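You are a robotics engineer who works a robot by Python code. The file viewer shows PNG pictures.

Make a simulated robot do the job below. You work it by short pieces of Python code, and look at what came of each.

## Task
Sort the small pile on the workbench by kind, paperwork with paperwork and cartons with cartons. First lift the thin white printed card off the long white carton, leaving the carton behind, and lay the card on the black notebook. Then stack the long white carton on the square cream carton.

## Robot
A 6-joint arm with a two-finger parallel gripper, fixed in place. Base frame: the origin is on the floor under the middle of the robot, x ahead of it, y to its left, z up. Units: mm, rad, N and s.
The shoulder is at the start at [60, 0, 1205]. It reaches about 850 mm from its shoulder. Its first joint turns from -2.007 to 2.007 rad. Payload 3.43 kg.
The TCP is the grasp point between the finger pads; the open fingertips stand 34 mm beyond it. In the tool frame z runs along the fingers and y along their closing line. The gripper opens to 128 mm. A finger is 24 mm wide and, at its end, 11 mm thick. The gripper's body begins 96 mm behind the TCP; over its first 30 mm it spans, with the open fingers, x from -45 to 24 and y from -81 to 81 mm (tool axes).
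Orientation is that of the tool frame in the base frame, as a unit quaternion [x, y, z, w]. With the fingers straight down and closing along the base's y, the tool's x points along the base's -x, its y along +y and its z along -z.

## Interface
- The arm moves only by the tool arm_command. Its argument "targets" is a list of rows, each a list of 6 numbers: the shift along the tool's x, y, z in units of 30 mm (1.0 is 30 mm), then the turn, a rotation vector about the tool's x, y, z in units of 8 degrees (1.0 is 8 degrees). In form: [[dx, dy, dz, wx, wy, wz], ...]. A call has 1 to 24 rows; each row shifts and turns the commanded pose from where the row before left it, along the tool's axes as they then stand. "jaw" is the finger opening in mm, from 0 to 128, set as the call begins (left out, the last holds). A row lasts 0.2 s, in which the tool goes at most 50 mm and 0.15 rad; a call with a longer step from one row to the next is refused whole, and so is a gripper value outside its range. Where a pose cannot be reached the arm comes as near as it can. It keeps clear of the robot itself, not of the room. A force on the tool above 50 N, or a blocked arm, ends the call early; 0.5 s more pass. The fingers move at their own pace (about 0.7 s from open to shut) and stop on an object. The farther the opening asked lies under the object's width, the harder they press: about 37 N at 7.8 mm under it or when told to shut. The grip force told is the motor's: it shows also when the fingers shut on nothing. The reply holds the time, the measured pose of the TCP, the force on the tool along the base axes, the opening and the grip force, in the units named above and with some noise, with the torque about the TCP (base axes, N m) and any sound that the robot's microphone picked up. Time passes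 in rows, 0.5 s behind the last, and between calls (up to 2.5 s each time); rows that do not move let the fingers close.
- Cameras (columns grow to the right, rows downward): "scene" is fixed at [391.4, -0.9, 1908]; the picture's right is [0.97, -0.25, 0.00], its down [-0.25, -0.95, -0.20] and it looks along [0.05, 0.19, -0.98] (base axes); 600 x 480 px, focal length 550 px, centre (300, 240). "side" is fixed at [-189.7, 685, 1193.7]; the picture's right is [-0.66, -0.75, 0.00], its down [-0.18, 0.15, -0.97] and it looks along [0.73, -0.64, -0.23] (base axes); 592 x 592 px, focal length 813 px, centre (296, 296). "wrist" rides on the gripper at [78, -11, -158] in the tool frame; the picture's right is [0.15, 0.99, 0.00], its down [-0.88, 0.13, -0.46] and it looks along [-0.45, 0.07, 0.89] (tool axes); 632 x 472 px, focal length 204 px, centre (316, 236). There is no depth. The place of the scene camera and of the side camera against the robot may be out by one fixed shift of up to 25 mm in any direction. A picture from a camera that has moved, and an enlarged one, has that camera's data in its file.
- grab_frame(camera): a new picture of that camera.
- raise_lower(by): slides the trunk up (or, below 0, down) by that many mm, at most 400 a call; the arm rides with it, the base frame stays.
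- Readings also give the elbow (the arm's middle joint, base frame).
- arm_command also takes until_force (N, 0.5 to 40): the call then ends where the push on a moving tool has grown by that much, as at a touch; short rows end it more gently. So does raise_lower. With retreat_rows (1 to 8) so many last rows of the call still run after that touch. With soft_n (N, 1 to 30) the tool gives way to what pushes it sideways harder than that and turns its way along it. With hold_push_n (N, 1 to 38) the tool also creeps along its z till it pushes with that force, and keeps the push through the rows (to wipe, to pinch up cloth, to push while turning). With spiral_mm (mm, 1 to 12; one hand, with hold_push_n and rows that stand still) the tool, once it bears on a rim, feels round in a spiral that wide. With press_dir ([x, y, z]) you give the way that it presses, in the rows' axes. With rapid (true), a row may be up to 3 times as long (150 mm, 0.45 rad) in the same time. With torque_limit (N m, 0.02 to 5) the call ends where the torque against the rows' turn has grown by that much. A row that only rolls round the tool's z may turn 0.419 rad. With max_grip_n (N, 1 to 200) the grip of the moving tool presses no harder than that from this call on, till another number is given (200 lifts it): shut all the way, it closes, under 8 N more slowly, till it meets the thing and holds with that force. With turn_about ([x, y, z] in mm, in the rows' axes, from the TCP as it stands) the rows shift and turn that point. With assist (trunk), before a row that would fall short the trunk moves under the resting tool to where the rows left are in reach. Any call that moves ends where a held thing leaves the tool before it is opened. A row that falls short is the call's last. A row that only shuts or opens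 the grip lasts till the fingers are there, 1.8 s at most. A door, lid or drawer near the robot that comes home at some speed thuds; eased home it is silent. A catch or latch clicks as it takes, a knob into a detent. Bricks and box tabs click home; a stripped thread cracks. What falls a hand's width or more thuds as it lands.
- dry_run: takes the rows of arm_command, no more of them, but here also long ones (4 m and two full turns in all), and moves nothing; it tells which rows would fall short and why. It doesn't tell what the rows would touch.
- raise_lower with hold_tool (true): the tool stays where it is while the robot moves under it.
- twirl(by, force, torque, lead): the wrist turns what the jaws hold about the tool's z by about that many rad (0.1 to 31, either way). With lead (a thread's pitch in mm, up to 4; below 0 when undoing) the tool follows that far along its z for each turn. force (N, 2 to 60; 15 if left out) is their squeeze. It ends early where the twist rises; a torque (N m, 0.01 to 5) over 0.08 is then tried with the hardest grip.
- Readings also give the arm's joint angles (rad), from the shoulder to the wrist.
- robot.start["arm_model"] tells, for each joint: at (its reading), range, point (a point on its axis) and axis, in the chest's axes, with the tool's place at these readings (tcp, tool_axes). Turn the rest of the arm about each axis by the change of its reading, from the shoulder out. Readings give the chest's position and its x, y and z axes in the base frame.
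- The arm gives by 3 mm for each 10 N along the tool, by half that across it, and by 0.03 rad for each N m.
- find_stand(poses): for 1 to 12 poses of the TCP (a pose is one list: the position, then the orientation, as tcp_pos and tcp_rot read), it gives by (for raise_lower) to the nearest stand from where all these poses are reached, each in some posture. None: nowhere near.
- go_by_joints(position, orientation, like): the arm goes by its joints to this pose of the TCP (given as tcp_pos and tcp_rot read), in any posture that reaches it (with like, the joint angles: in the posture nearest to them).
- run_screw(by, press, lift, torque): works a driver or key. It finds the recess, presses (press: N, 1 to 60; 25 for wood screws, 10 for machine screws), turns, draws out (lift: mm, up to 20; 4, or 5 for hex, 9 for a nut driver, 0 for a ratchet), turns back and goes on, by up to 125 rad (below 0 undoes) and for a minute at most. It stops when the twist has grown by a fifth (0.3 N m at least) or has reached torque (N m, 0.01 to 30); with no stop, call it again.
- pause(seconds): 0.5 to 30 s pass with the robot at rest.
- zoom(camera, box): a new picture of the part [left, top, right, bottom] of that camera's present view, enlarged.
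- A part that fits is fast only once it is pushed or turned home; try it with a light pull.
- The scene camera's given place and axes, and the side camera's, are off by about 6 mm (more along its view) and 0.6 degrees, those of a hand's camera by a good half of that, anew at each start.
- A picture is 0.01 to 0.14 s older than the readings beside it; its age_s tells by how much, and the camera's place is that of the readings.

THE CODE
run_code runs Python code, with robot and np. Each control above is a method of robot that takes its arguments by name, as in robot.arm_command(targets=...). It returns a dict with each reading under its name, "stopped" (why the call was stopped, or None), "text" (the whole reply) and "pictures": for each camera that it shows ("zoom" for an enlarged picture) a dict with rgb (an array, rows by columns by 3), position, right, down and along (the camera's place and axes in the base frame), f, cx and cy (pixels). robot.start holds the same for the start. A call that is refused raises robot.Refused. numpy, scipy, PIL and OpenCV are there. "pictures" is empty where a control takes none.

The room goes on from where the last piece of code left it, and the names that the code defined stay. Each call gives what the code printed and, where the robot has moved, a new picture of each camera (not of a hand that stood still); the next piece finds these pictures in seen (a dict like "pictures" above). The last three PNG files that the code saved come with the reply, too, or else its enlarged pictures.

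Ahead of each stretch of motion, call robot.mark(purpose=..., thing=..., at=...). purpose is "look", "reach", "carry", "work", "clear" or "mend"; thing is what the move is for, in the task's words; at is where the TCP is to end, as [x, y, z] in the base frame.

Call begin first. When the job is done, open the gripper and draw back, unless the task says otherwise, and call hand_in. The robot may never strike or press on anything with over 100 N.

Request:
begin()

```text
The code runs in /workdir/runs/start0.
t: 0.0
tcp_pos: [377.8, -139.5, 1144.5]
tcp_rot: [0.0, 1.0, 0.0, 0.0]
force: [0.4, 0.4, 0.2]
wrist_torque: [-0.05, 0.0, -0.03]
width: 127.9
finger_force: 0.0
joint angles: [0.41, 0.084, 0.0, 1.946, 0.0, 1.112, -0.41]
elbow: [115.8, -23.2, 1497.7]
trunk travel left (down, up): [-885.0, 105.0]
chest position: [0.2, 0.7, 1207.4]
chest axes: [[1.0, 0.0, 0.0], [0.0, 1.0, 0.0], [0.0, 0.0, 1.0]]
at 0 s; pictures: scene, wrist, side
```

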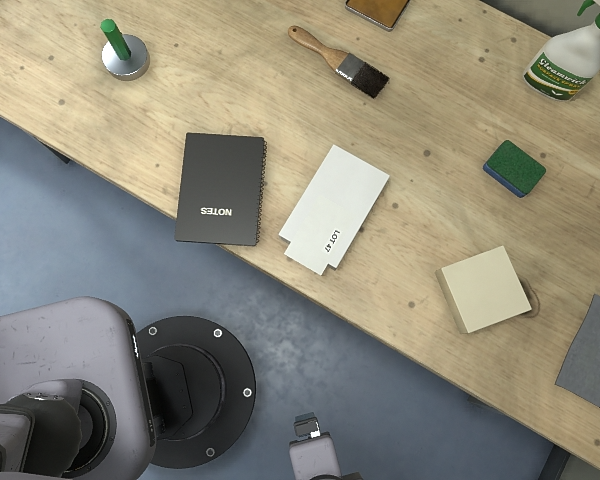

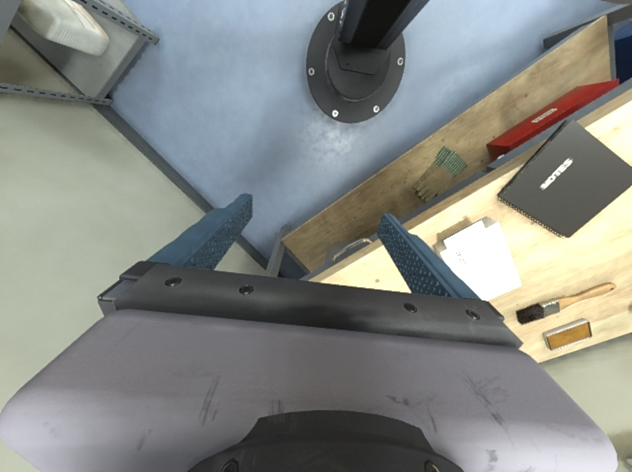

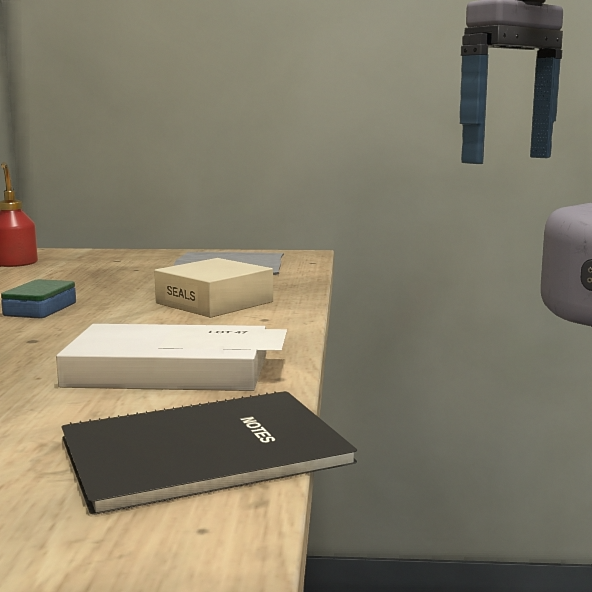

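```python
print({k:v for k,v in robot.start.items() if k not in('pictures',)})
for k,p in robot.start['pictures'].items(): print(k,{a:b for a,b in p.items() if a!='rgb'})
from PIL import Image
z1=robot.zoom(camera='scene',box=[260,130,410,290])
z2=robot.zoom(camera='side',box=[150,290,310,410])
z3=robot.zoom(camera='wrist',box=[420,200,540,310])
for i,z in enumerate([z1,z2,z3]):
    p=z['pictures']['zoom'];print({a:b for a,b in p.items() if a!='rgb'},p['rgb'].shape)
    Image.fromarray(p['rgb']).save(f'z{i}.png')
```

```text
{'stopped': None, 'text': 't: 0.0\ntcp_pos: [377.8, -139.5, 1144.5]\ntcp_rot: [0.0, 1.0, 0.0, 0.0]\nforce: [0.4, 0.4, 0.2]\nwrist_torque: [-0.05, 0.0, -0.03]\nwidth: 127.9\nfinger_force: 0.0\njoint angles: [0.41, 0.084, 0.0, 1.946, 0.0, 1.112, -0.41]\nelbow: [115.8, -23.2, 1497.7]\ntrunk travel left (down, up): [-885.0, 105.0]\nchest position: [0.2, 0.7, 1207.4]\nchest axes: [[1.0, 0.0, 0.0], [0.0, 1.0, 0.0], [0.0, 0.0, 1.0]]', 't': 0.0, 'tcp_pos': [377.8, -139.5, 1144.5], 'tcp_rot': [0.0, 1.0, 0.0, 0.0], 'force': [0.4, 0.4, 0.2], 'wrist_torque': [-0.05, 0.0, -0.03], 'width': 127.9, 'finger_force': 0.0, 'joint angles': [0.41, 0.084, 0.0, 1.946, 0.0, 1.112, -0.41], 'elbow': [115.8, -23.2, 1497.7], 'trunk travel left (down, up)': [-885.0, 105.0], 'chest position': [0.2, 0.7, 1207.4], 'chest axes': [[1.0, 0.0, 0.0], [0.0, 1.0, 0.0], [0.0, 0.0, 1.0]], 'arm_model': {'at': [0.41103, 0.08378, 0.0, 1.94639, 0.0, 1.11143, -0.41085], 'range': [[-1.95477, 1.95477], [-0.31416, 2.70526], [0.0, 0.0], [0.03491, 2.56563], [-2.86234, 2.86234], [-2.00713, 2.00713], [-3.00197, 3.00197]], 'point': [[60.0, 0.0, -100.0], [60.0, 0.0, 0.0], [66.8, -3.0, 88.8], [114.7, -23.9, 293.0], [208.6, -64.8, 281.4], [377.9, -138.5, 190.0], [377.9, -138.5, 120.0]], 'axis': [[0.0, 0.0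, -1.0], [0.3995, 0.9167, 0.0], [0.0, 0.0, 0.0], [0.3995, 0.9167, 0.0], [0.8217, -0.3581, -0.4434], [0.3995, 0.9167, 0.0], [0.0, 0.0, -1.0]], 'slides': [False, False, False, False, False, False, False], 'tcp': [377.9, -138.6, -61.0], 'tool_axes': [[-1.0, 0.0001, 0.0], [0.0001, 1.0, 0.0], [0.0, 0.0, -1.0]]}}
scene {'position': array([ 3.914e+02, -9.000e-01,  1.908e+03]), 'right': array([ 0.9671, -0.2545,  0.    ]), 'down': array([-0.2495, -0.9479, -0.1983]), 'along': array([ 0.0505,  0.1917, -0.9801]), 'f': 550.3, 'cx': 300.0, 'cy': 240.0, 'age_s': 0.053}
wrist {'position': array([ 300.7, -152.1, 1301.2]), 'right': array([-1.469e-01,  9.891e-01, -1.000e-04]), 'down': array([0.8806, 0.1309, 0.4556]), 'along': array([ 0.4507,  0.0668, -0.8901]), 'f': 204.3, 'cx': 316.0, 'cy': 236.0, 'age_s': 0.015}
side {'position': array([-189.7,  685. , 1193.7]), 'right': array([-0.6612, -0.7502,  0.    ]), 'down': array([-0.1751,  0.1543, -0.9724]), 'along': array([ 0.7295, -0.6429, -0.2334]), 'f': 813.3, 'cx': 296.0, 'cy': 296.0, 'age_s': 0.059}
{'position': array([ 3.914e+02, -9.000e-01,  1.908e+03]), 'right': array([ 0.9671, -0.2545,  0.    ]), 'down': array([-0.2495, -0.9479, -0.1983]), 'along': array([ 0.0505,  0.1917, -0.9801]), 'f': 1651.0, 'cx': 195.0, 'cy': 330.0, 'age_s': 0.053} (480, 600, 3)
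{'position': array([-189.7,  685. , 1193.7]), 'right': array([-0.6612, -0.7502,  0.    ]), 'down': array([-0.1751,  0.1543, -0.9724]), 'along': array([ 0.7295, -0.6429, -0.2334]), 'f': 3009.0, 'cx': 540.2, 'cy': 96.2, 'age_s': 0.059} (592, 592, 3)
{'position': array([ 300.7, -152.1, 1301.2]), 'right': array([-1.469e-01,  9.891e-01, -1.000e-04]), 'down': array([0.8806, 0.1309, 0.4556]), 'along': array([ 0.4507,  0.0668, -0.8901]), 'f': 876.7, 'cx': -387.7, 'cy': 154.5, 'age_s': 0.015} (472, 632, 3)
at 0 s; pictures: z0.png, z1.png, z2.png
```

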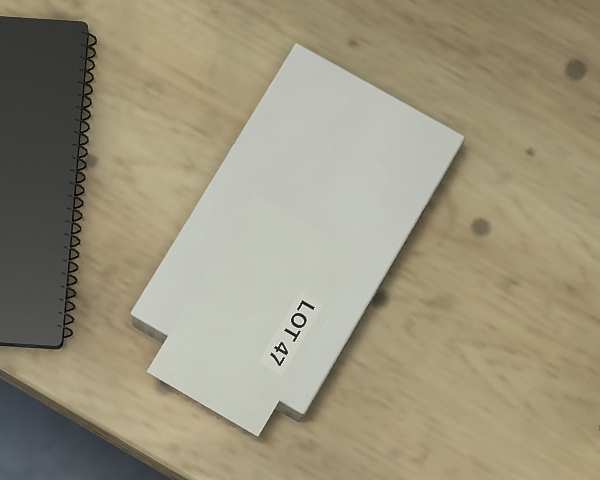

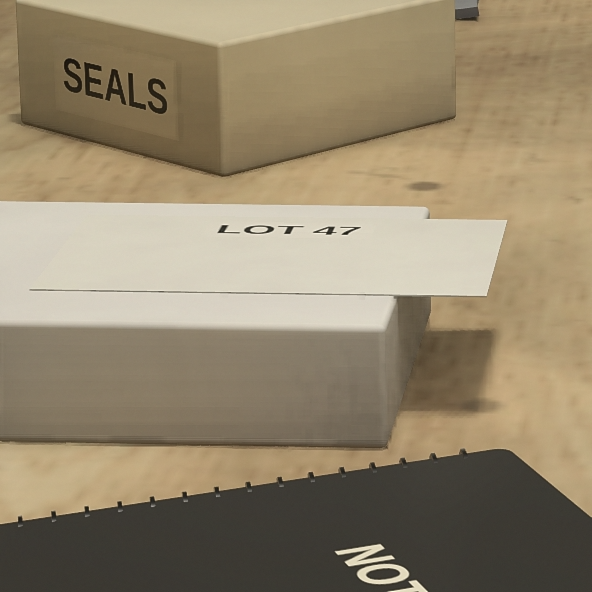

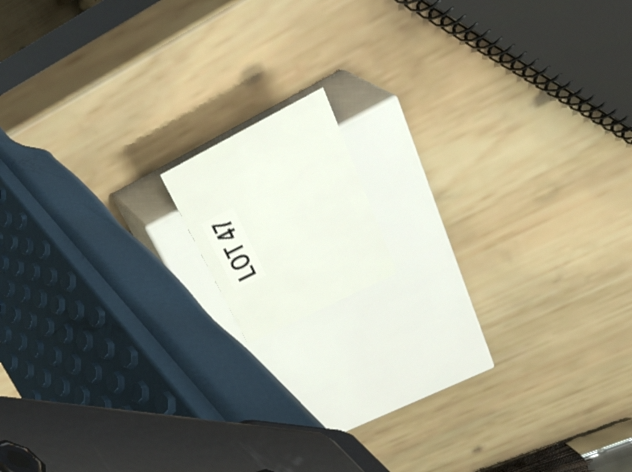

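```python
def ray(p,u,v):
    d=np.array(p['along'])+np.array(p['right'])*(u-p['cx'])/p['f']+np.array(p['down'])*(v-p['cy'])/p['f']
    return np.array(p['position'],float),d/np.linalg.norm(d)
def tri(*obs):
    A=np.zeros((3,3));b=np.zeros(3);rs=[]
    for p,u,v in obs:
        o,d=ray(p,u,v);M=np.eye(3)-np.outer(d,d);A+=M;b+=M@o;rs.append((o,M))
    x=np.linalg.solve(A,b)
    return x.round(1),[round(float(np.linalg.norm(M@(x-o))),1) for o,M in rs]
def onz(p,u,v,z):
    o,d=ray(p,u,v);return (o+d*(z-o[2])/d[2]).round(1)
def proj(p,x):
    r=np.array(x,float)-p['position'];z=r@p['along']
    return np.array([p['cx']+p['f']*(r@p['right'])/z,p['cy']+p['f']*(r@p['down'])/z])
Zs,Zd,Zw=[z['pictures']['zoom'] for z in (z1,z2,z3)]
S0,W0,D0=[robot.start['pictures'][k] for k in('scene','wrist','side')]
pts={'card near L':((148,371),(487,295),(323,88)),'card near R':((259,436),(507,220),(161,175)),
'carton near L':((131,316),(388,330),(397,96)),'carton near R':((302,415),(428,208),(146,227))}
for k,(a,b,c) in pts.items():
    print(k,tri((Zs,*a),(Zd,*b)),tri((Zs,*a),(Zw,*c)),tri((Zd,*b),(Zw,*c)))
print('far L',tri((Zs,296,44),(D0,57,356)),tri((Zs,296,44),(Zw,493,366)))
print('far R',tri((Zs,464,137),(D0,93,324)))
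za=robot.zoom(camera='side',box=[440,20,592,172])
zb=robot.zoom(camera='scene',box=[260,400,360,480])
zc=robot.zoom(camera='side',box=[40,230,380,530])
for i,z in enumerate([za,zb,zc]):
    p=z['pictures']['zoom'];print(p['f'],p['cx'],p['cy'])
    Image.fromarray(p['rgb']).save(f'z{i}.png')
```

```text
card near L (array([409.7, 172.3, 947.9]), [2.9, 2.9]) (array([404.1, 170.6, 952.1]), [3.8, 3.8]) (array([404. , 178. , 948.9]), [2.9, 2.9])
card near R (array([463.2, 118.5, 947.8]), [3.2, 3.2]) (array([455.8, 118.1, 952.9]), [5.5, 5.5]) (array([455.3, 126.5, 949.3]), [3.1, 3.1])
carton near L (array([408.4, 207.7, 945.7]), [3.2, 3.2]) (array([402.9, 205.2, 951.3]), [3.5, 3.5]) (array([402.9, 213.6, 947.1]), [2.6, 2.6])
carton near R (array([491.5, 124.9, 946.5]), [4.0, 4.0]) (array([483.6, 124.1, 951.4]), [5.5, 5.5]) (array([483.8, 133. , 947.9]), [3.4, 3.4])
far L (array([548.8, 348.6, 944.7]), [3.1, 3.1]) (array([543. , 349.2, 941.4]), [5.1, 5.1])
far R (array([632.1, 264.8, 945.1]), [3.5, 3.5])
3167.4 -560.8 1074.9
3302.1 240.0 -960.0
1416.0 445.7 149.7
at 0 s; pictures: z0.png, z1.png, z2.png
```

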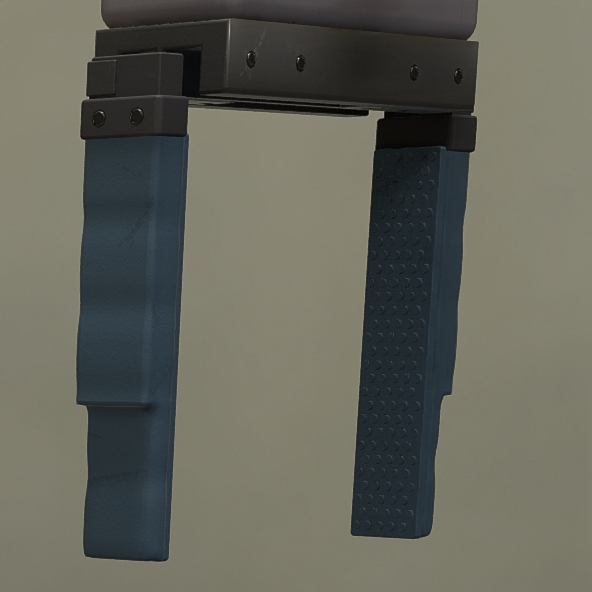

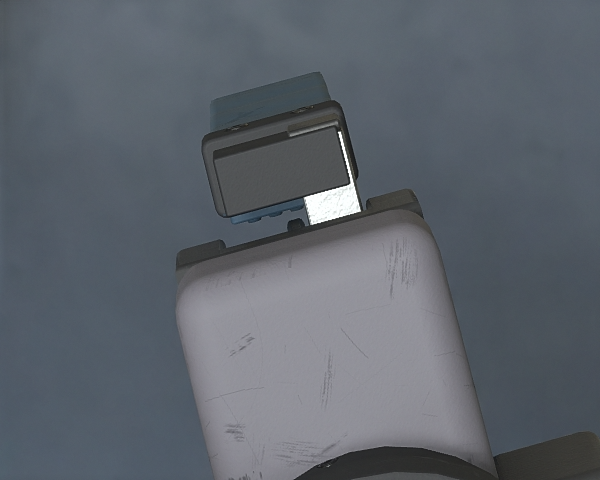

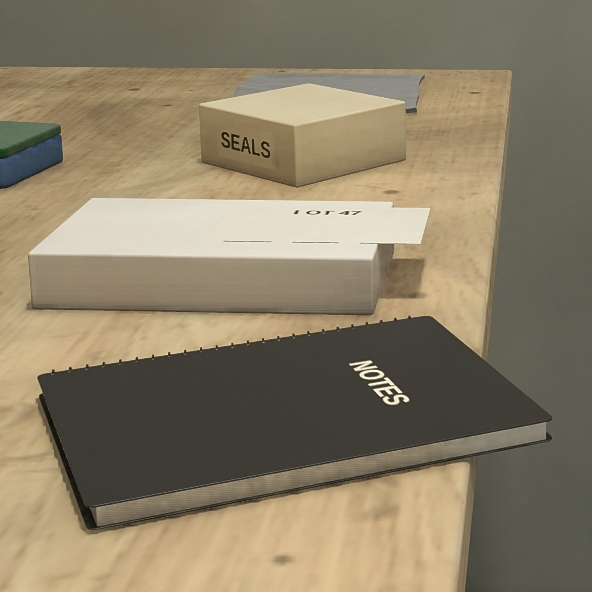

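```python
Za,Zb,Zc=[z['pictures']['zoom'] for z in (za,zb,zc)]
T=np.array([377.8,-139.5,1144.5])
for off,px in [((12,75,-34),(84,557)),((-12,64,-34),(167,560)),((12,-64,-34),(352,535)),((-12,-64,-34),(417,539)),((-12,-75,-34),(432,535))]:
    q=proj(Za,T+off);d=(T+off-Za['position'])@Za['along'];print(off,q.round(1),px,((np.array(px)-q)*d/Za['f']).round(1))
for off in [(12,64,-34),(-12,64,-34),(12,75,-34),(-12,75,-34),(12,64,96),(-12,64,96)]:
    print(off,proj(Zb,T+off).round(1), proj(W0,T+off).round(1))
for off in [(12,-64,-34),(-12,-64,-34)]: print(off,proj(W0,T+off).round(1))
# heights from side
def zat(p,u,v,xy):
    o,d=ray(p,u,v);t=((np.array(xy[:2])-o[:2])@d[:2])/(d[:2]@d[:2]);return (o+t*d).round(1)
print('carton bottom',zat(Zd,386,447,[405,210]),zat(Zd,388,329,[405,210]))
print('carton bottom far',zat(Zc,32,307,[546,351]),zat(Zc,29,254,[546,351]))
zs=[robot.zoom(camera='scene',box=[420,230,550,345]),robot.zoom(camera='scene',box=[150,120,300,260]),robot.zoom(camera='side',box=[145,220,285,360])]
for i,z in enumerate(zs):
    Image.fromarray(z['pictures']['zoom']['rgb']).save(f'z{i}.png')
Zcr,Znb,Zcd=[z['pictures']['zoom'] for z in zs]
```

```text
(12, 75, -34) [ 53.2 608. ] (84, 557) [  9.  -14.9]
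(-12, 64, -34) [143.8 611.3] (167, 560) [  6.7 -14.8]
(12, -64, -34) [324.9 582.1] (352, 535) [  8.7 -15.1]
(-12, -64, -34) [391.  586.8] (417, 539) [  8.2 -15. ]
(-12, -75, -34) [410.3 584.9] (432, 535) [  6.9 -15.8]
(12, 64, -34) [315.1  26.7] [375.6 237.5]
(-12, 64, -34) [215.1  54.1] [382.3 216.5]
(12, 75, -34) [302.8 -20.8] [385.7 238.9]
(-12, 75, -34) [203.2   6.4] [392.9 218. ]
(12, 64, 96) [330.   90.1] [445.  361.2]
(-12, 64, 96) [210.2 123.1] [468.9 327.7]
(12, -64, -34) [252.8 221. ]
(-12, -64, -34) [252.9 198.1]
carton bottom [407.7 213.4 914.9] [407.1 212.7 947.9]
carton bottom far [547.1 353.4 915.2] [546.9 352.9 947.1]
at 0 s; pictures: z0.png, z1.png, z2.png
```

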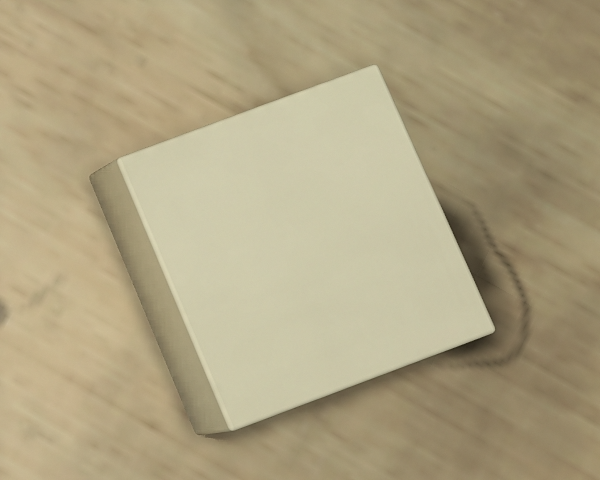

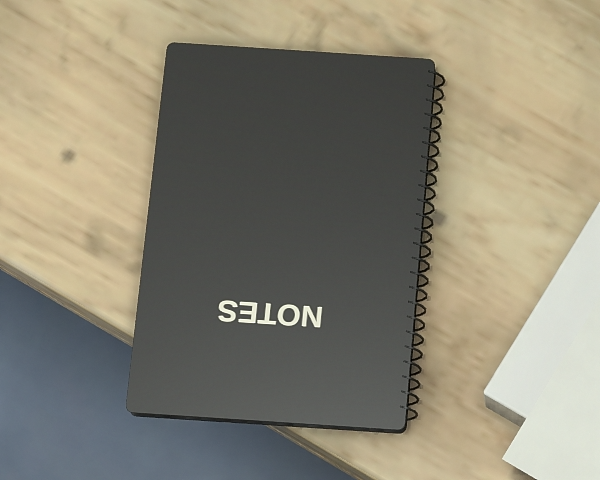

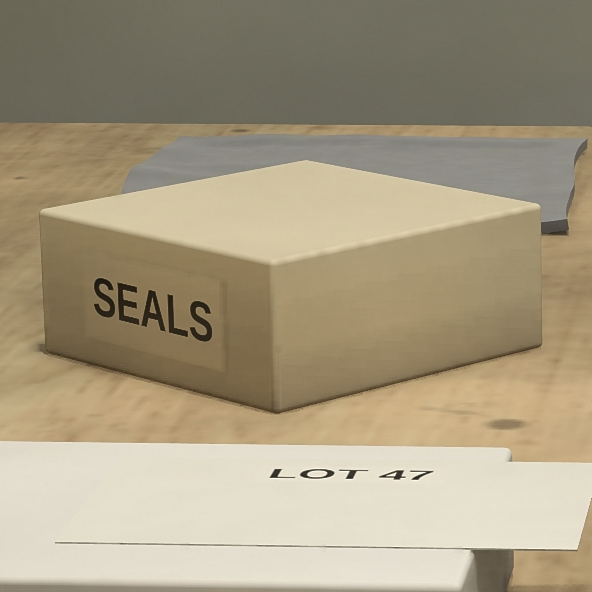

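```python
zs=[robot.zoom(camera='wrist',box=[480,110,632,250]),robot.zoom(camera='wrist',box=[220,170,420,290]),robot.zoom(camera='side',box=[40,300,140,400])]
for i,z in enumerate(zs):
    Image.fromarray(z['pictures']['zoom']['rgb']).save(f'z{i}.png')
Zwn,Zwf,Zdf=[z['pictures']['zoom'] for z in zs]
for off in [(12,64,-34),(-12,64,-34),(-12,75,-34),(12,-64,-34),(-12,-64,-34),(-12,-75,-34)]: print(off,proj(Zwf,T+off).round(1))
```

```text
(12, 64, -34) [491.7 259.8]
(-12, 64, -34) [512.8 193.2]
(-12, 75, -34) [546.3 198. ]
(12, -64, -34) [103.5 207.6]
(-12, -64, -34) [104.1 135.3]
(-12, -75, -34) [ 67.3 130. ]
at 0 s; pictures: z0.png, z1.png, z2.png
```

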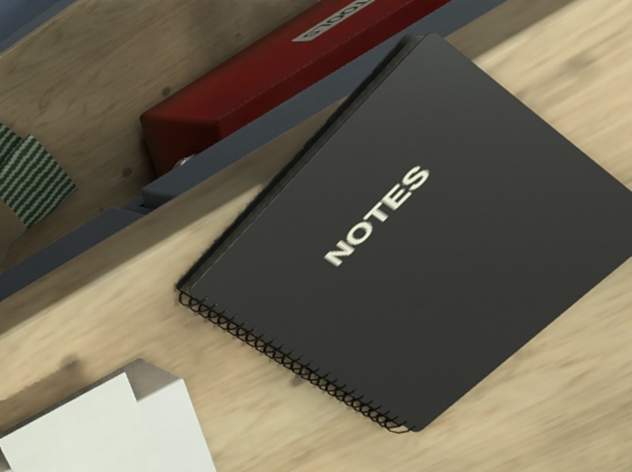

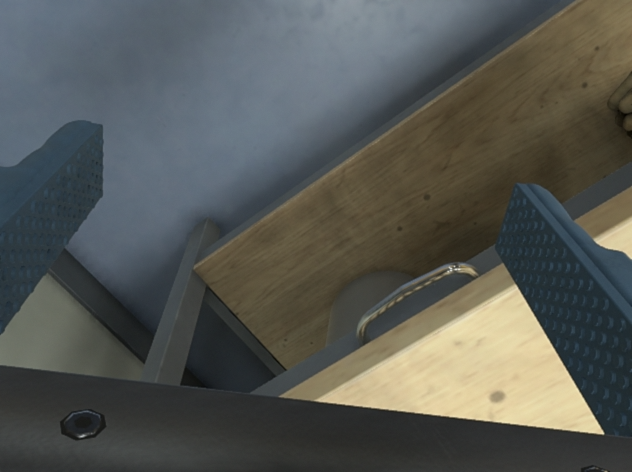

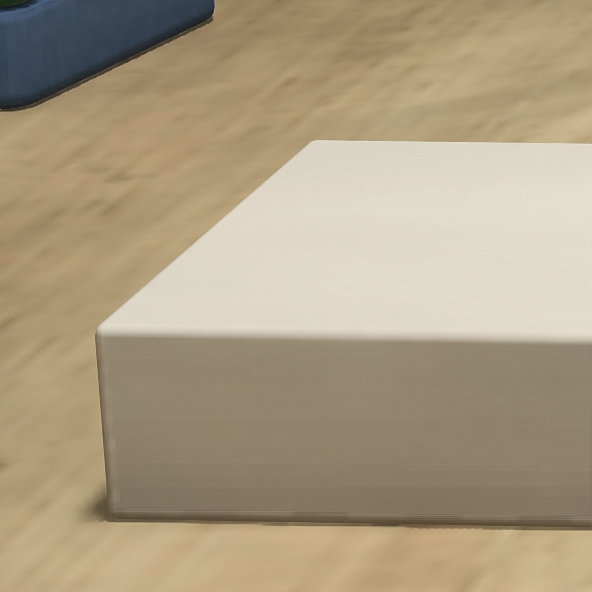

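```python
from scipy.optimize import least_squares
from scipy.spatial.transform import Rotation as R, Slerp
R0=R.from_quat(robot.start['tcp_rot'])
def corr(p,cam,x,Rt=None):
    i={'scene':3,'side':9,'wrist':15}[cam]
    dp=x[i:i+3].copy();dr=x[i+3:i+6].copy()
    if cam=='wrist': dp=Rt.apply(dp);dr=Rt.apply(dr)
    else: dp=dp+x[0:3]
    r=R.from_rotvec(dr)
    q=dict(position=np.array(p['position'])+dp,f=p['f'],cx=p['cx'],cy=p['cy'])
    for k in('right','down','along'): q[k]=r.apply(p[k])
    return q
# x: 0-20 cams, 21 table z, then boxes (cx,cy,yaw,L,W,H)
IDX={'carton':22,'card':28,'cream':34,'nb':40}
def corner(x,o,a,b,top=1):
    cx,cy,yaw,L,W,H=x[IDX[o]:IDX[o]+6];c,s=np.cos(yaw),np.sin(yaw)
    z=x[21]+H*top if o!='card' else x[21]+x[27]+0.5
    return np.array([cx+a*L/2*c-b*W/2*s,cy+a*L/2*s+b*W/2*c,z])
OBS=[]
def add(p,cam,lst,Rt=None,sig=1.5):
    for pt,uv in lst: OBS.append((p,cam,Rt,pt,np.array(uv,float),sig))
add(Zs,'scene',[(('card',-1,1),(148,371)),(('card',-1,-1),(259,436)),(('carton',-1,1),(131,316)),(('carton',-1,-1),(302,416)),(('carton',1,1),(296,43)),(('carton',1,-1),(465,137))])
add(Zd,'side',[(('card',-1,1),(487,295)),(('card',-1,-1),(507,220)),(('card',1,1),(29,289)),(('carton',-1,1),(388,329)),(('carton',-1,-1),(430,207)),(('carton',-1,1,0),(386,448))],sig=2)
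add(Zdf,'side',[(('carton',1,1),(94,332)),(('carton',1,-1),(313,140)),(('carton',1,1,0),(107,521))],sig=3)
add(Zw,'wrist',[(('card',-1,1),(323,88)),(('card',-1,-1),(161,175)),(('carton',-1,1),(398,95)),(('carton',-1,-1),(145,227)),(('carton',1,1),(494,367)),(('carton',-1,1,0),(341,69)),(('carton',-1,-1,0),(110,194))],R0,sig=2)
add(Zcr,'scene',[(('cream',-1,1),(117,158)),(('cream',1,1),(376,64)),(('cream',1,-1),(496,331)),(('cream',-1,-1),(230,432)),(('cream',-1,1,0),(89,176))],sig=2)
add(Zcd,'side',[(('cream',-1,1),(273,264)),(('cream',1,1),(39,210)),(('cream',1,-1),(307,159)),(('cream',-1,-1),(542,204)),(('cream',-1,1,0),(276,413)),(('cream',1,1,0),(45,352)),(('cream',-1,-1,0),(542,346))],sig=2.5)
add(Znb,'scene',[(('nb',1,1),(166,42)),(('nb',1,-1),(435,59)),(('nb',-1,-1),(406,430)),(('nb',-1,1),(126,412))],sig=2)
add(Zc,'side',[(('nb',1,1),(86,508)),(('nb',1,-1),(36,375)),(('nb',-1,-1),(431,315)),(('nb',-1,1),(555,420)),(('nb',1,1,0),(88,533))],sig=2)
add(Zwn,'wrist',[(('nb',1,-1),(419,433)),(('nb',-1,-1),(183,291)),(('nb',-1,1),(433,31))],R0,sig=3)
add(Za,'side',[(T+o,uv) for o,uv in [((12,75,-34),(83,557)),((-12,64,-34),(168,560)),((12,-64,-34),(351,535)),((-12,-64,-34),(417,539))]],sig=3)
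add(Zwf,'wrist',[(T+o,uv) for o,uv in [((12,64,-34),(495,249)),((-12,64,-34),(516,183)),((12,-64,-34),(102,195)),((-12,-64,-34),(103,124))]],R0,sig=3)
x0=np.r_[np.zeros(21),905, 518,238,.785,198,117,33, 478,190,.785,127,76,0, 720,20,0.1,110,110,45, 310,300,1.24,200,148,14]
def res(x):
    r=[]
    for p,cam,Rt,pt,uv,sig in OBS:
        P=corner(x,*pt) if isinstance(pt,tuple) else pt
        r+=list((proj(corr(p,cam,x,Rt),P)-uv)/sig)
    r+=list(x[0:3]/12)
    for i,(a,b) in {3:(4.5,.007),9:(4.5,.007),15:(2.5,.005)}.items(): r+=list(x[i:i+3]/a)+list(x[i+3:i+6]/b)
    r.append(x[33])
    return np.array(r)
def fit(x0):
    s=least_squares(res,x0,x_scale='jac');x=s.x;sd=np.sqrt(np.diag(np.linalg.inv(s.jac.T@s.jac)))
    np.set_printoptions(precision=3,suppress=True,linewidth=160)
    print('cost',s.cost,len(s.fun),'max',abs(s.fun).max());print('shift',x[:3],'scene',x[3:9],'side',x[9:15],'wrist',x[15:21]);print('table',x[21],sd[21])
    for k,i in IDX.items(): print(k,x[i:i+6],sd[i:i+6],np.degrees(x[i+2]))
    return x
X=fit(x0)
Sc=corr(S0,'scene',X)
e1,e2=onz(Sc,0,113,X[21]),onz(Sc,600,464,X[21]);print('edge',e1,e2,onz(corr(Zs,'scene',X),0,367,X[21]),onz(corr(Zs,'scene',X),190,478,X[21]))
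for o in IDX: print(o,[corner(X,o,a,b).round(1) for a,b in[(-1,1),(-1,-1),(1,-1),(1,1)]])
```

```text
cost 16.087271751666595 130 max 1.4663792602238648
shift [ -1.116  13.745 -12.245] scene [-0.166  3.683 -1.534  0.002 -0.005  0.004] side [ 0.009 -1.75  -0.189  0.004 -0.003  0.001] wrist [-3.178 -0.547 -0.29  -0.004 -0.002  0.   ]
table 901.3244976532573 1.441048119112041
carton [520.658 253.863   0.785 198.74  118.719  33.863] [1.582 2.108 0.004 1.186 0.776 0.424] 44.963950783986625
card [481.635 207.351   0.784 126.476  75.396   0.   ] [1.437 1.896 0.008 0.971 0.866 1.   ] 44.89437118238229
cream [732.004  41.123   0.095 118.264 118.822  48.654] [2.422 1.708 0.005 0.986 0.875 0.637] 5.434990986436889
nb [326.52  344.071   1.254 209.221 148.336  11.159] [1.652 2.395 0.004 1.31  1.053 0.613] 71.86948416895507
edge [-52.2 600.4 901.3] [ 842.8 -291.2  901.3] [324.4 221.  901.3] [419.8 126.1 901.3]
carton [array([408.4, 225.6, 935.2]), array([492.3, 141.6, 935.2]), array([632.9, 282.1, 935.2]), array([549. , 366.1, 935.2])]
card [array([410.2, 189.4, 935.7]), array([463.4, 136. , 935.7]), array([553. , 225.3, 935.7]), array([499.8, 278.7, 935.7])]
cream [array([667.5,  94.7, 950. ]), array([678.8, -23.6, 950. ]), array([796.5, -12.4, 950. ]), array([785.2, 105.9, 950. ])]
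nb [array([223.5, 267.7, 912.5]), array([364.5, 221.6, 912.5]), array([429.6, 420.4, 912.5]), array([288.6, 466.6, 912.5])]
at 0 s; pictures: none, as the robot has not moved
```

```python
AM=robot.start['arm_model'];CH=np.array(robot.start['chest position'])
def fk(q,ch=CH):
    Rr=np.eye(3);t=np.zeros(3);pts=[]
    for i in range(7):
        a=np.array(AM['axis'][i]);p=np.array(AM['point'][i]);pts.append(Rr@p+t+ch)
        if not a.any(): continue
        r=R.from_rotvec(a/np.linalg.norm(a)*(q[i]-AM['at'][i])).as_matrix()
        t=t+Rr@(p-r@p);Rr=Rr@r
    return Rr@np.array(AM['tcp'])+t+ch,R.from_matrix(Rr@np.array(AM['tool_axes']).T),pts
def ik(p,r,q0,ch=CH):
    def f(q):
        a,b,_=fk(q,ch);return np.r_[(a-p)/300,(b*r.inv()).as_rotvec(),1e-4*(q-q0)]
    return least_squares(f,q0).x
def level(yaw,pitch=0):
    z=np.array([np.cos(yaw)*np.cos(pitch),np.sin(yaw)*np.cos(pitch),-np.sin(pitch)]);x=np.array([-np.sin(yaw),np.cos(yaw),0])
    return R.from_matrix(np.c_[x,np.cross(z,x),z])
def down(yaw): return R.from_euler('z',yaw)*R0
def rows_of(p0,r0,poses):
    out=[]
    for p,r in poses:
        out.append([float(a) for a in np.r_[r0.inv().apply(p-p0)/30,np.degrees((r0.inv()*r).as_rotvec())/8]]);p0,r0=p,r
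    return out
def ease(n,a=.25):
    t=(np.arange(n)+.5)/n;v=np.minimum(1,np.minimum(t,1-t)/a);s=np.cumsum(v);return s/s[-1]
def bez(P,s):
    P=[np.array(p,float) for p in P]
    while len(P)>1: P=[a*(1-s)+b*s for a,b in zip(P,P[1:])]
    return P[0]
def curve(P,r0,r1,n,rs=(0,1),a=.25):
    sl=Slerp([0,1],R.concatenate([r0,r1]))
    return [(bez(P,s),sl(float(np.clip((s-rs[0])/(rs[1]-rs[0]),0,1)))) for s in ease(n,a)]
def chk(rows):
    a=np.array(rows);print('rows',len(a),'max mm',(np.linalg.norm(a[:,:3],axis=1)*30).max().round(1),'max rad',np.radians(np.linalg.norm(a[:,3:],axis=1)*8).max().round(3))
U=np.array([1,1,0])/2**.5;V=np.array([-1,1,0])/2**.5;Z=np.array([0,0,1.])
cend=(corner(X,'card',-1,1)+corner(X,'card',-1,-1))/2
print(cend,cend@U,cend@V)
Rg=level(np.pi/4)
pre=cend-U*(34+18)
path=curve([T,T+[10,90,-60],pre-U*60+Z*10,pre],R0,Rg,18,(0,.9))
rows=rows_of(T,R0,path);chk(rows)
q=np.array(robot.start['joint angles'])
for p,r in path:
    q=ik(p,r,q);tip=p+r.apply([0,0,34]);print(p.round(0),'tip u',round(tip@U),round(tip[2]),q.round(2),fk(q)[2][5].round(0))
print(robot.dry_run(targets=rows)['text'])
nend=(corner(X,'nb',-1,1)+corner(X,'nb',-1,-1))/2;yn=X[42];Un=np.array([np.cos(yn),np.sin(yn),0])
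more=[(cend-U*16,Rg),(cend-U*16+Z*30,Rg),(nend-Un*30+Z*50,level(yn)),(nend-Un*37,level(yn)),(nend-Un*70,level(yn))]
for p,r in more:
    q=ik(p,r,q);print(p.round(0),q.round(2),fk(q)[2][5].round(0))
print(robot.dry_run(targets=rows_of(T,R0,path+more))['text'])
```

```text
[436.837 162.717 935.688] 423.9483565597049 -193.83192263540917
rows 18 max mm 30.3 max rad 0.141
[ 378. -137. 1143.] tip u 171 1109 [ 0.42  0.09 -0.    1.95  0.02  1.1  -0.42] [ 377. -141. 1394.]
[ 379. -131. 1138.] tip u 177 1104 [ 0.43  0.09 -0.    1.97  0.07  1.08 -0.44] [ 373. -144. 1389.]
[ 379. -119. 1130.] tip u 188 1096 [ 0.46  0.09 -0.    2.01  0.15  1.06 -0.48] [ 366. -149. 1379.]
[ 380. -102. 1117.] tip u 204 1084 [ 0.48  0.09  0.    2.07  0.28  1.01 -0.55] [ 355. -155. 1361.]
[ 380.  -80. 1099.] tip u 224 1068 [ 0.52  0.11  0.    2.15  0.45  0.96 -0.66] [ 340. -160. 1334.]
[ 379.  -57. 1080.] tip u 243 1051 [ 0.56  0.14  0.    2.24  0.65  0.91 -0.81] [ 323. -162. 1301.]
[ 378.  -34. 1061.] tip u 263 1033 [ 0.59  0.19  0.    2.34  0.87  0.88 -1.  ] [ 306. -162. 1264.]
[ 377.  -11. 1041.] tip u 282 1016 [ 0.61  0.29  0.    2.42  1.1   0.88 -1.22] [ 288. -159. 1223.]
[ 377.   11. 1021.] tip u 300 1000 [ 0.63  0.41  0.    2.48  1.32  0.92 -1.47] [ 271. -152. 1180.]
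[ 377.   33. 1003.] tip u 318 985 [ 0.63  0.58  0.    2.51  1.52  1.02 -1.69] [ 255. -142. 1135.]
[377.  53. 985.] tip u 335 971 [ 0.63  0.78  0.    2.51  1.65  1.15 -1.88] [ 241. -130. 1089.]
[379.  72. 970.] tip u 351 960 [ 0.6   0.99  0.    2.48  1.74  1.31 -2.01] [ 229. -114. 1044.]
[382.  90. 956.] tip u 367 950 [ 0.55  1.18  0.    2.42  1.8   1.49 -2.09] [ 219.  -96. 1000.]
[387. 105. 946.] tip u 382 944 [ 0.46  1.36  0.    2.33  1.86  1.68 -2.11] [213. -76. 959.]
[392. 115. 940.] tip u 392 940 [ 0.39  1.43  0.    2.28  1.91  1.78 -2.1 ] [214. -62. 940.]
[396. 121. 937.] tip u 400 937 [ 0.34  1.44  0.    2.26  1.95  1.8  -2.08] [219. -56. 937.]
[399. 125. 936.] tip u 404 936 [ 0.32  1.44  0.    2.26  1.98  1.81 -2.07] [222. -53. 936.]
[400. 126. 936.] tip u 406 936 [ 0.31  1.44  0.    2.25  1.98  1.81 -2.07] [223. -52. 936.]
every row is in reach
[426. 151. 936.] [ 0.14  1.41  0.    2.21  2.16  1.85 -1.97] [248. -26. 936.]
[426. 151. 966.] [ 0.14  1.3   0.    2.31  2.16  1.85 -1.96] [248. -26. 966.]
[285. 216. 962.] [ 0.16  1.38  0.    2.39  1.7   1.66 -2.19] [207. -22. 963.]
[282. 209. 912.] [ 0.2   1.55  0.    2.22  1.66  1.64 -2.2 ] [204. -29. 913.]
[272. 178. 912.] [ 0.43  1.55  0.    2.22  1.48  1.5  -2.2 ] [194. -60. 913.]
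every row is in reach
at 0 s; pictures: scene, wrist, side
```

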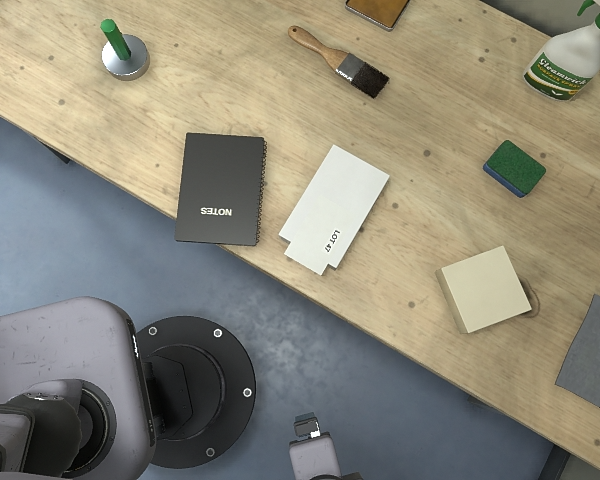

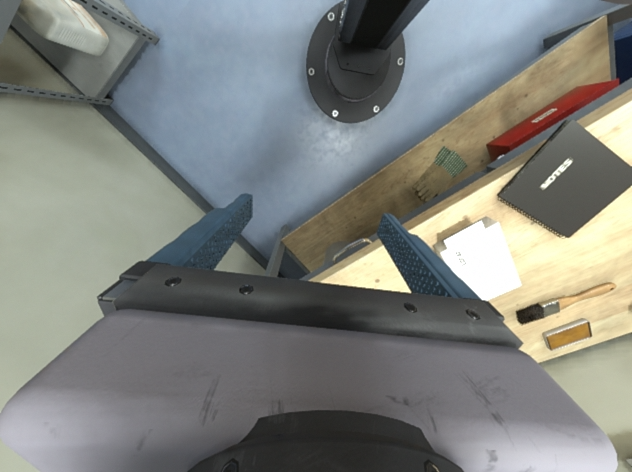

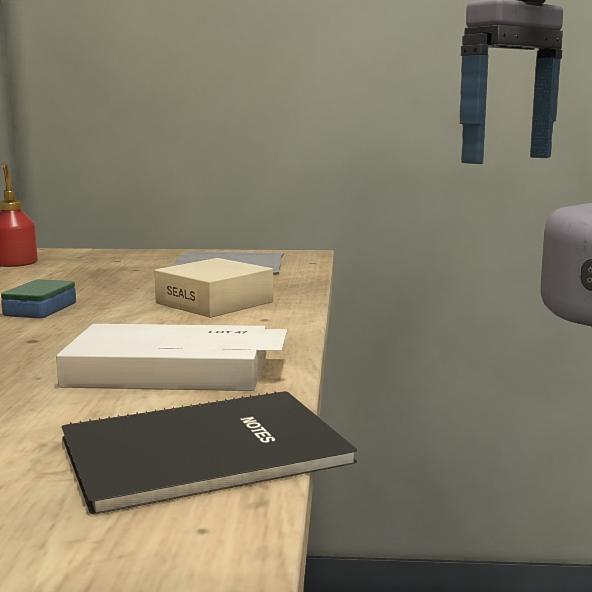

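```python
cmd=[T.copy(),R0]
def go(path,**kw):
    rows=rows_of(cmd[0],cmd[1],path);chk(rows)
    r=robot.arm_command(targets=rows,**kw);print(r['text'])
    if r['stopped'] is None: cmd[0],cmd[1]=np.array(path[-1][0],float),path[-1][1]
    else: cmd[0],cmd[1]=np.array(r['tcp_pos']),R.from_quat(r['tcp_rot'])
    print('err',(np.array(r['tcp_pos'])-path[-1][0]).round(1),np.degrees((R.from_quat(r['tcp_rot'])*path[-1][1].inv()).as_rotvec()).round(2))
    return r
def zooms(*specs):
    out=[]
    for i,(c,b) in enumerate(specs):
        p=robot.zoom(camera=c,box=[int(v) for v in b])['pictures']['zoom'];Image.fromarray(p['rgb']).save(f'z{i}.png');out.append(p)
    return out
robot.mark(purpose='reach',thing='thin white printed card',at=[float(v) for v in (cend-U*17).round(1)])
r1=go(path,jaw=20)
A1,A2,A3=zooms(('side',[240,290,360,410]),('wrist',[260,160,380,270]),('scene',[250,230,350,330]))
```

```text
rows 18 max mm 30.3 max rad 0.141
t: 4.0
tcp_pos: [400.3, 126.9, 934.9]
tcp_rot: [0.27, 0.654, 0.652, 0.272]
force: [0.5, -0.2, -0.7]
wrist_torque: [0.0, 0.01, 0.02]
width: 20.0
finger_force: 0.0
joint angles: [0.298, 1.435, 0.0, 2.255, 1.997, 1.819, -2.068]
elbow: [345.2, -88.8, 1212.4]
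joints allow a turn about the tool's z of: [5.061, -0.873]
trunk travel left (down, up): [-885.0, 105.0]
chest position: [0.2, 0.6, 1207.4]
chest axes: [[1.0, 0.0, 0.0], [0.0, 1.0, 0.0001], [0.0, -0.0001, 1.0]]
err [ 0.2  1.  -0.8] [-0.21 -0.09 -0.08]
at 4 s; pictures: scene, wrist, side, z0.png, z1.png, z2.png
```

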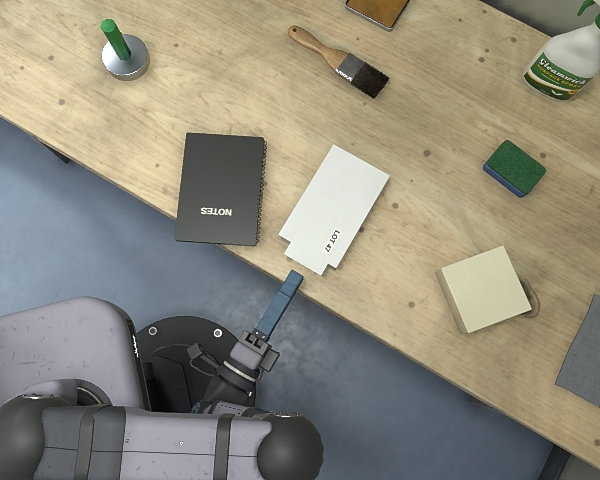

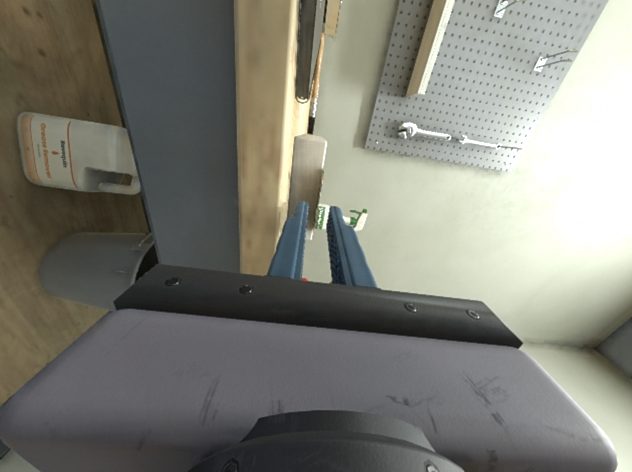

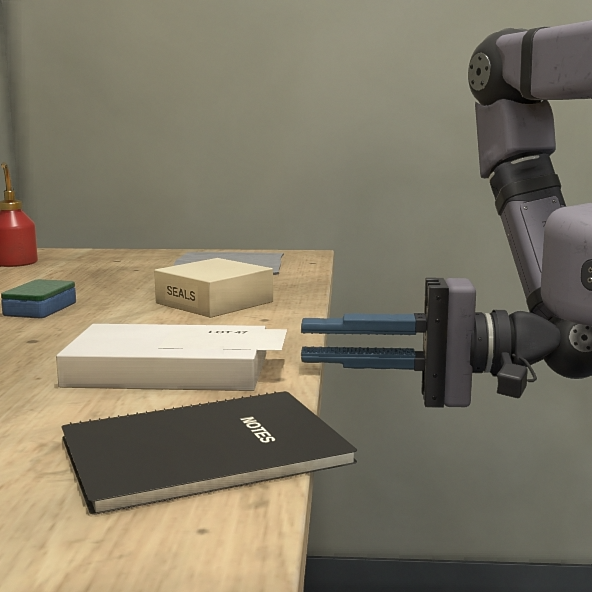

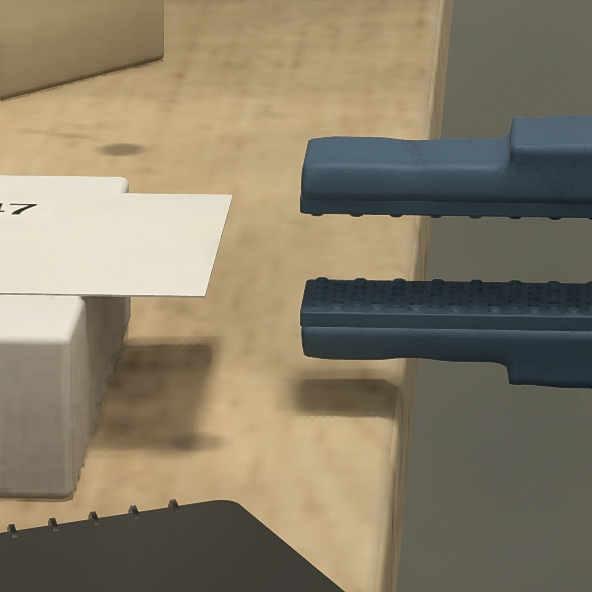

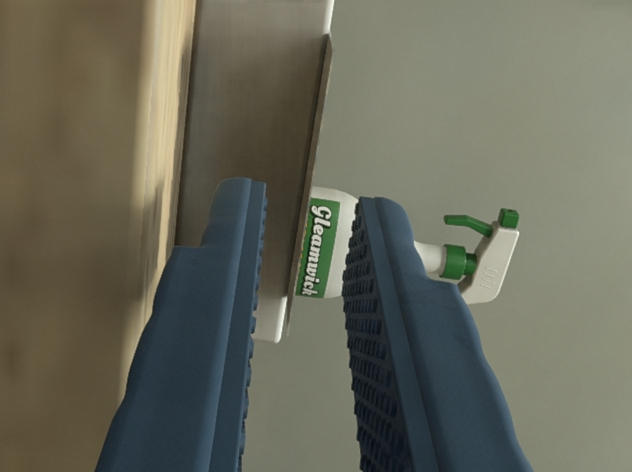

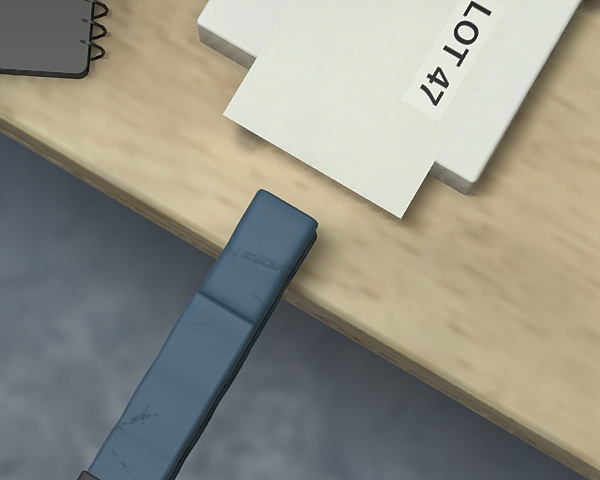

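```python
P1=np.array(r1['tcp_pos']);Q1=R.from_quat(r1['tcp_rot'])
tp=lambda P,Q,o:P+Q.apply(o)
add(A1,'side',[(tp(P1,Q1,(12,10.6,34)),(300,212)),(tp(P1,Q1,(12,-10.6,34)),(300,313)),(tp(P1,Q1,(-12,-10.6,34)),(306,280))],sig=3)
add(A1,'side',[(('card',-1,1),(205,296)),(('card',-1,-1),(232,195))],sig=2)
add(A3,'scene',[(tp(P1,Q1,(12,19,34)),(260,188)),(tp(P1,Q1,(-12,19,34)),(319,222))],sig=3)
add(A3,'scene',[(('card',-1,1),(223,114)),(('card',-1,-1),(402,218))])
add(A2,'wrist',[(('card',-1,1),(333,50)),(('carton',-1,-1),(281,343))],Q1,sig=3)
X=fit(X)
c=corr(A3,'scene',X)
print([onz(c,*uv,X[21])@U for uv in[(0,118),(600,462),(0,133),(590,478)]])
cend=(corner(X,'card',-1,1)+corner(X,'card',-1,-1))/2;print(cend,cend@U,cend@V,'tip',tp(P1,Q1,(0,0,34))@U,P1@V)
```

```text
cost 20.56275048826286 152 max 1.5230871270798996
shift [ -2.026  15.953 -11.069] scene [ 0.097  3.254 -0.518  0.002 -0.005  0.003] side [-0.382 -1.01  -1.039  0.005 -0.003  0.   ] wrist [-2.772 -0.971 -0.948 -0.006 -0.002  0.   ]
table 901.164765233624 0.5345557629196799
carton [520.844 255.493   0.784 199.231 119.078  34.02 ] [0.674 0.586 0.003 0.666 0.572 0.369] 44.92902084887562
card [481.629 208.959   0.785 126.801  75.809  -0.   ] [0.623 0.565 0.005 0.681 0.545 1.   ] 44.97991305602845
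cream [732.567  42.153   0.094 118.57  119.092  48.765] [1.376 0.933 0.005 0.783 0.668 0.592] 5.393459481307151
nb [326.249 346.077   1.254 209.688 148.7    11.199] [0.838 0.677 0.004 0.823 0.855 0.605] 71.82597434336166
[np.float64(385.3731957466684), np.float64(388.0602015151773), np.float64(380.4941589564812), np.float64(381.0598443814304)]
[436.782 164.144 935.685] 424.91874897538787 -192.78420541808148 tip 406.78662397367964 -193.32299397640207
at 4 s; pictures: none, as the robot has not moved
```

```python
G=cend-U*(34-13.5);G[2]=936.5
robot.mark(purpose='reach',thing='thin white printed card',at=[float(v) for v in G.round(1)])
r2=go(curve([cmd[0],G],Rg,Rg,4))
if r2['stopped'] is None:
    r3=go([(G,Rg)],jaw=0)
A1,A2,A3=zooms(('side',[150,270,330,450]),('wrist',[260,150,380,270]),('scene',[260,130,410,290]))
```

```text
rows 4 max mm 10.8 max rad 0.0
t: 5.1
tcp_pos: [421.4, 150.9, 936.5]
tcp_rot: [0.27, 0.653, 0.654, 0.272]
force: [-0.7, 0.0, 0.0]
wrist_torque: [-0.02, 0.03, 0.01]
width: 20.0
finger_force: 0.1
joint angles: [0.145, 1.407, 0.0, 2.231, 2.152, 1.861, -1.981]
elbow: [356.7, -43.4, 1216.3]
joints allow a turn about the tool's z of: [4.887, -0.873]
trunk travel left (down, up): [-885.0, 105.0]
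chest position: [0.2, 0.8, 1207.4]
chest axes: [[1.0, 0.0, 0.0], [0.0, 1.0, -0.0001], [0.0, 0.0001, 1.0]]
err [-0.9  1.3  0. ] [ 0.01 -0.18 -0.05]
rows 1 max mm 0.0 max rad 0.0
t: 5.7
tcp_pos: [421.4, 150.7, 936.6]
tcp_rot: [0.27, 0.653, 0.653, 0.272]
force: [-0.3, -0.1, -0.9]
mean force: [-0.04, -0.06, -0.26]
wrist_torque: [0.02, 0.04, -0.01]
width: 0.0
finger_force: 33.1
joint angles: [0.143, 1.407, 0.0, 2.231, 2.152, 1.861, -1.981]
elbow: [356.7, -43.4, 1216.3]
joints allow a turn about the tool's z of: [4.887, -0.873]
trunk travel left (down, up): [-885.0, 105.0]
chest position: [0.2, 0.7, 1207.4]
chest axes: [[1.0, 0.0, 0.0], [0.0, 1.0, 0.0], [0.0, 0.0, 1.0]]
err [-0.9  1.1  0.1] [-0.06 -0.15 -0.08]
at 6 s; pictures: scene, wrist, side, z0.png, z1.png, z2.png
```

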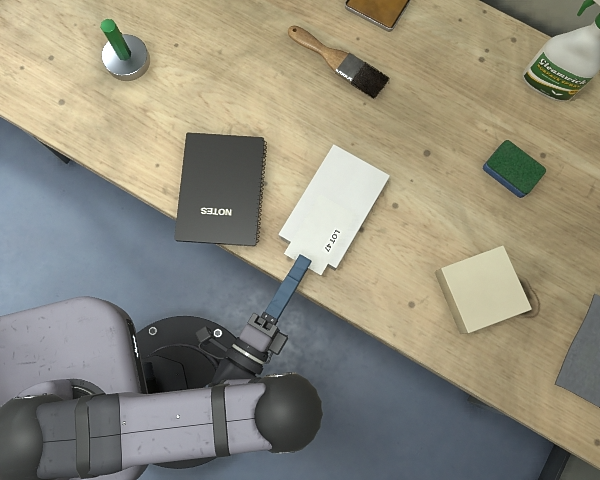

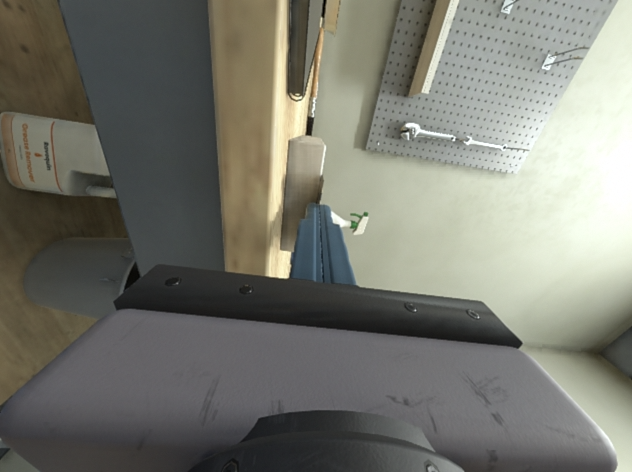

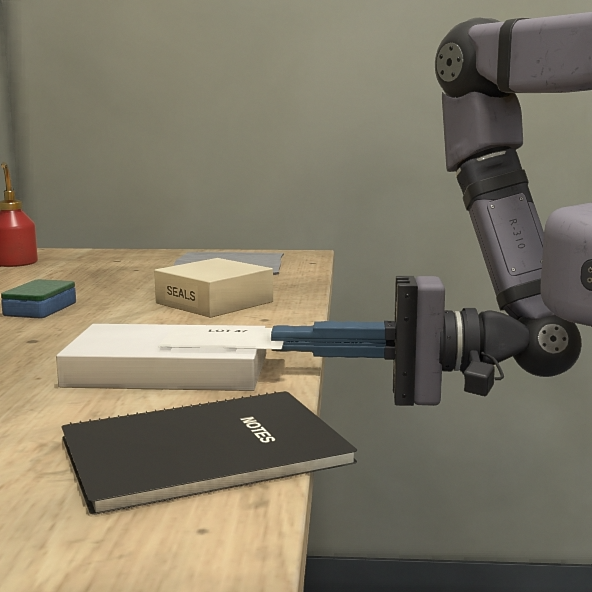

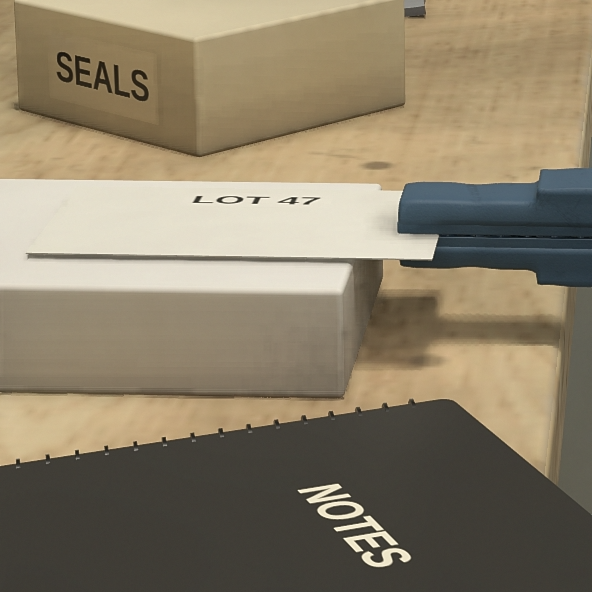

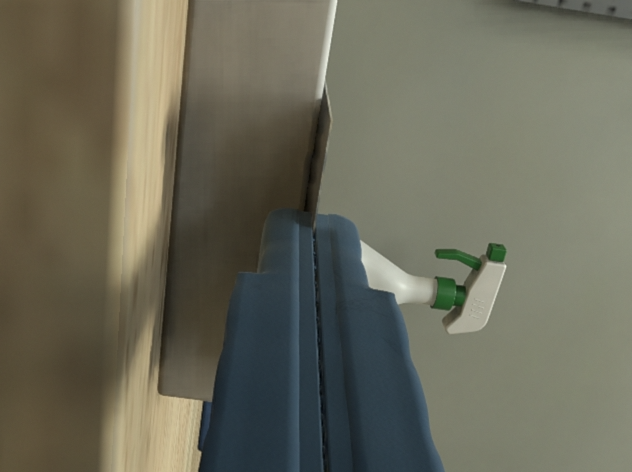

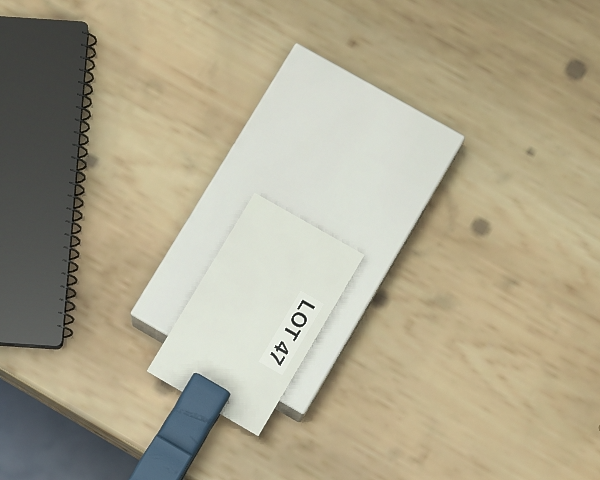

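```python
nend=(corner(X,'nb',-1,1)+corner(X,'nb',-1,-1))/2;yn=X[42];Un=np.array([np.cos(yn),np.sin(yn),0]);Vn=np.cross(Z,Un)
Rn=level(yn)
PL=nend+Vn*16-Un*(34+2.5)+Z*1.5
print(PL,'right tip corner u',(PL+Un*34-Vn*12)@U)
H=PL+Z*17
path=curve([G,G+Z*55,H+Z*55,H],Rg,Rn,12,(0.1,0.9))
print(robot.dry_run(targets=rows_of(*cmd,path+[(PL,Rn),(PL-Un*35,Rn)]))['text'])
robot.mark(purpose='carry',thing='thin white printed card',at=[float(v) for v in PL.round(1)])
r4=go(path)
A1,A2,A3=zooms(('side',[180,340,400,500]),('wrist',[260,150,380,270]),('scene',[160,160,280,280]))
```

```text
[266.961 216.775 913.864] right tip corner u 377.80918641597
every row is in reach
rows 12 max mm 27.9 max rad 0.065
t: 8.5
tcp_pos: [266.6, 216.8, 930.1]
tcp_rot: [0.112, 0.696, 0.7, 0.112]
force: [0.1, 0.2, -0.9]
wrist_torque: [0.01, 0.0, 0.03]
width: 0.0
finger_force: 33.0
joint angles: [0.155, 1.524, 0.0, 2.316, 1.693, 1.677, -2.264]
elbow: [354.6, -45.7, 1181.5]
joints allow a turn about the tool's z of: [5.236, -0.698]
trunk travel left (down, up): [-885.0, 105.0]
chest position: [0.2, 0.7, 1207.4]
chest axes: [[1.0, 0.0, 0.0], [0.0, 1.0, 0.0], [0.0, 0.0, 1.0]]
err [-0.4  0.  -0.8] [ 0.32 -0.05 -0.06]
at 9 s; pictures: scene, wrist, side, z0.png, z1.png, z2.png
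```

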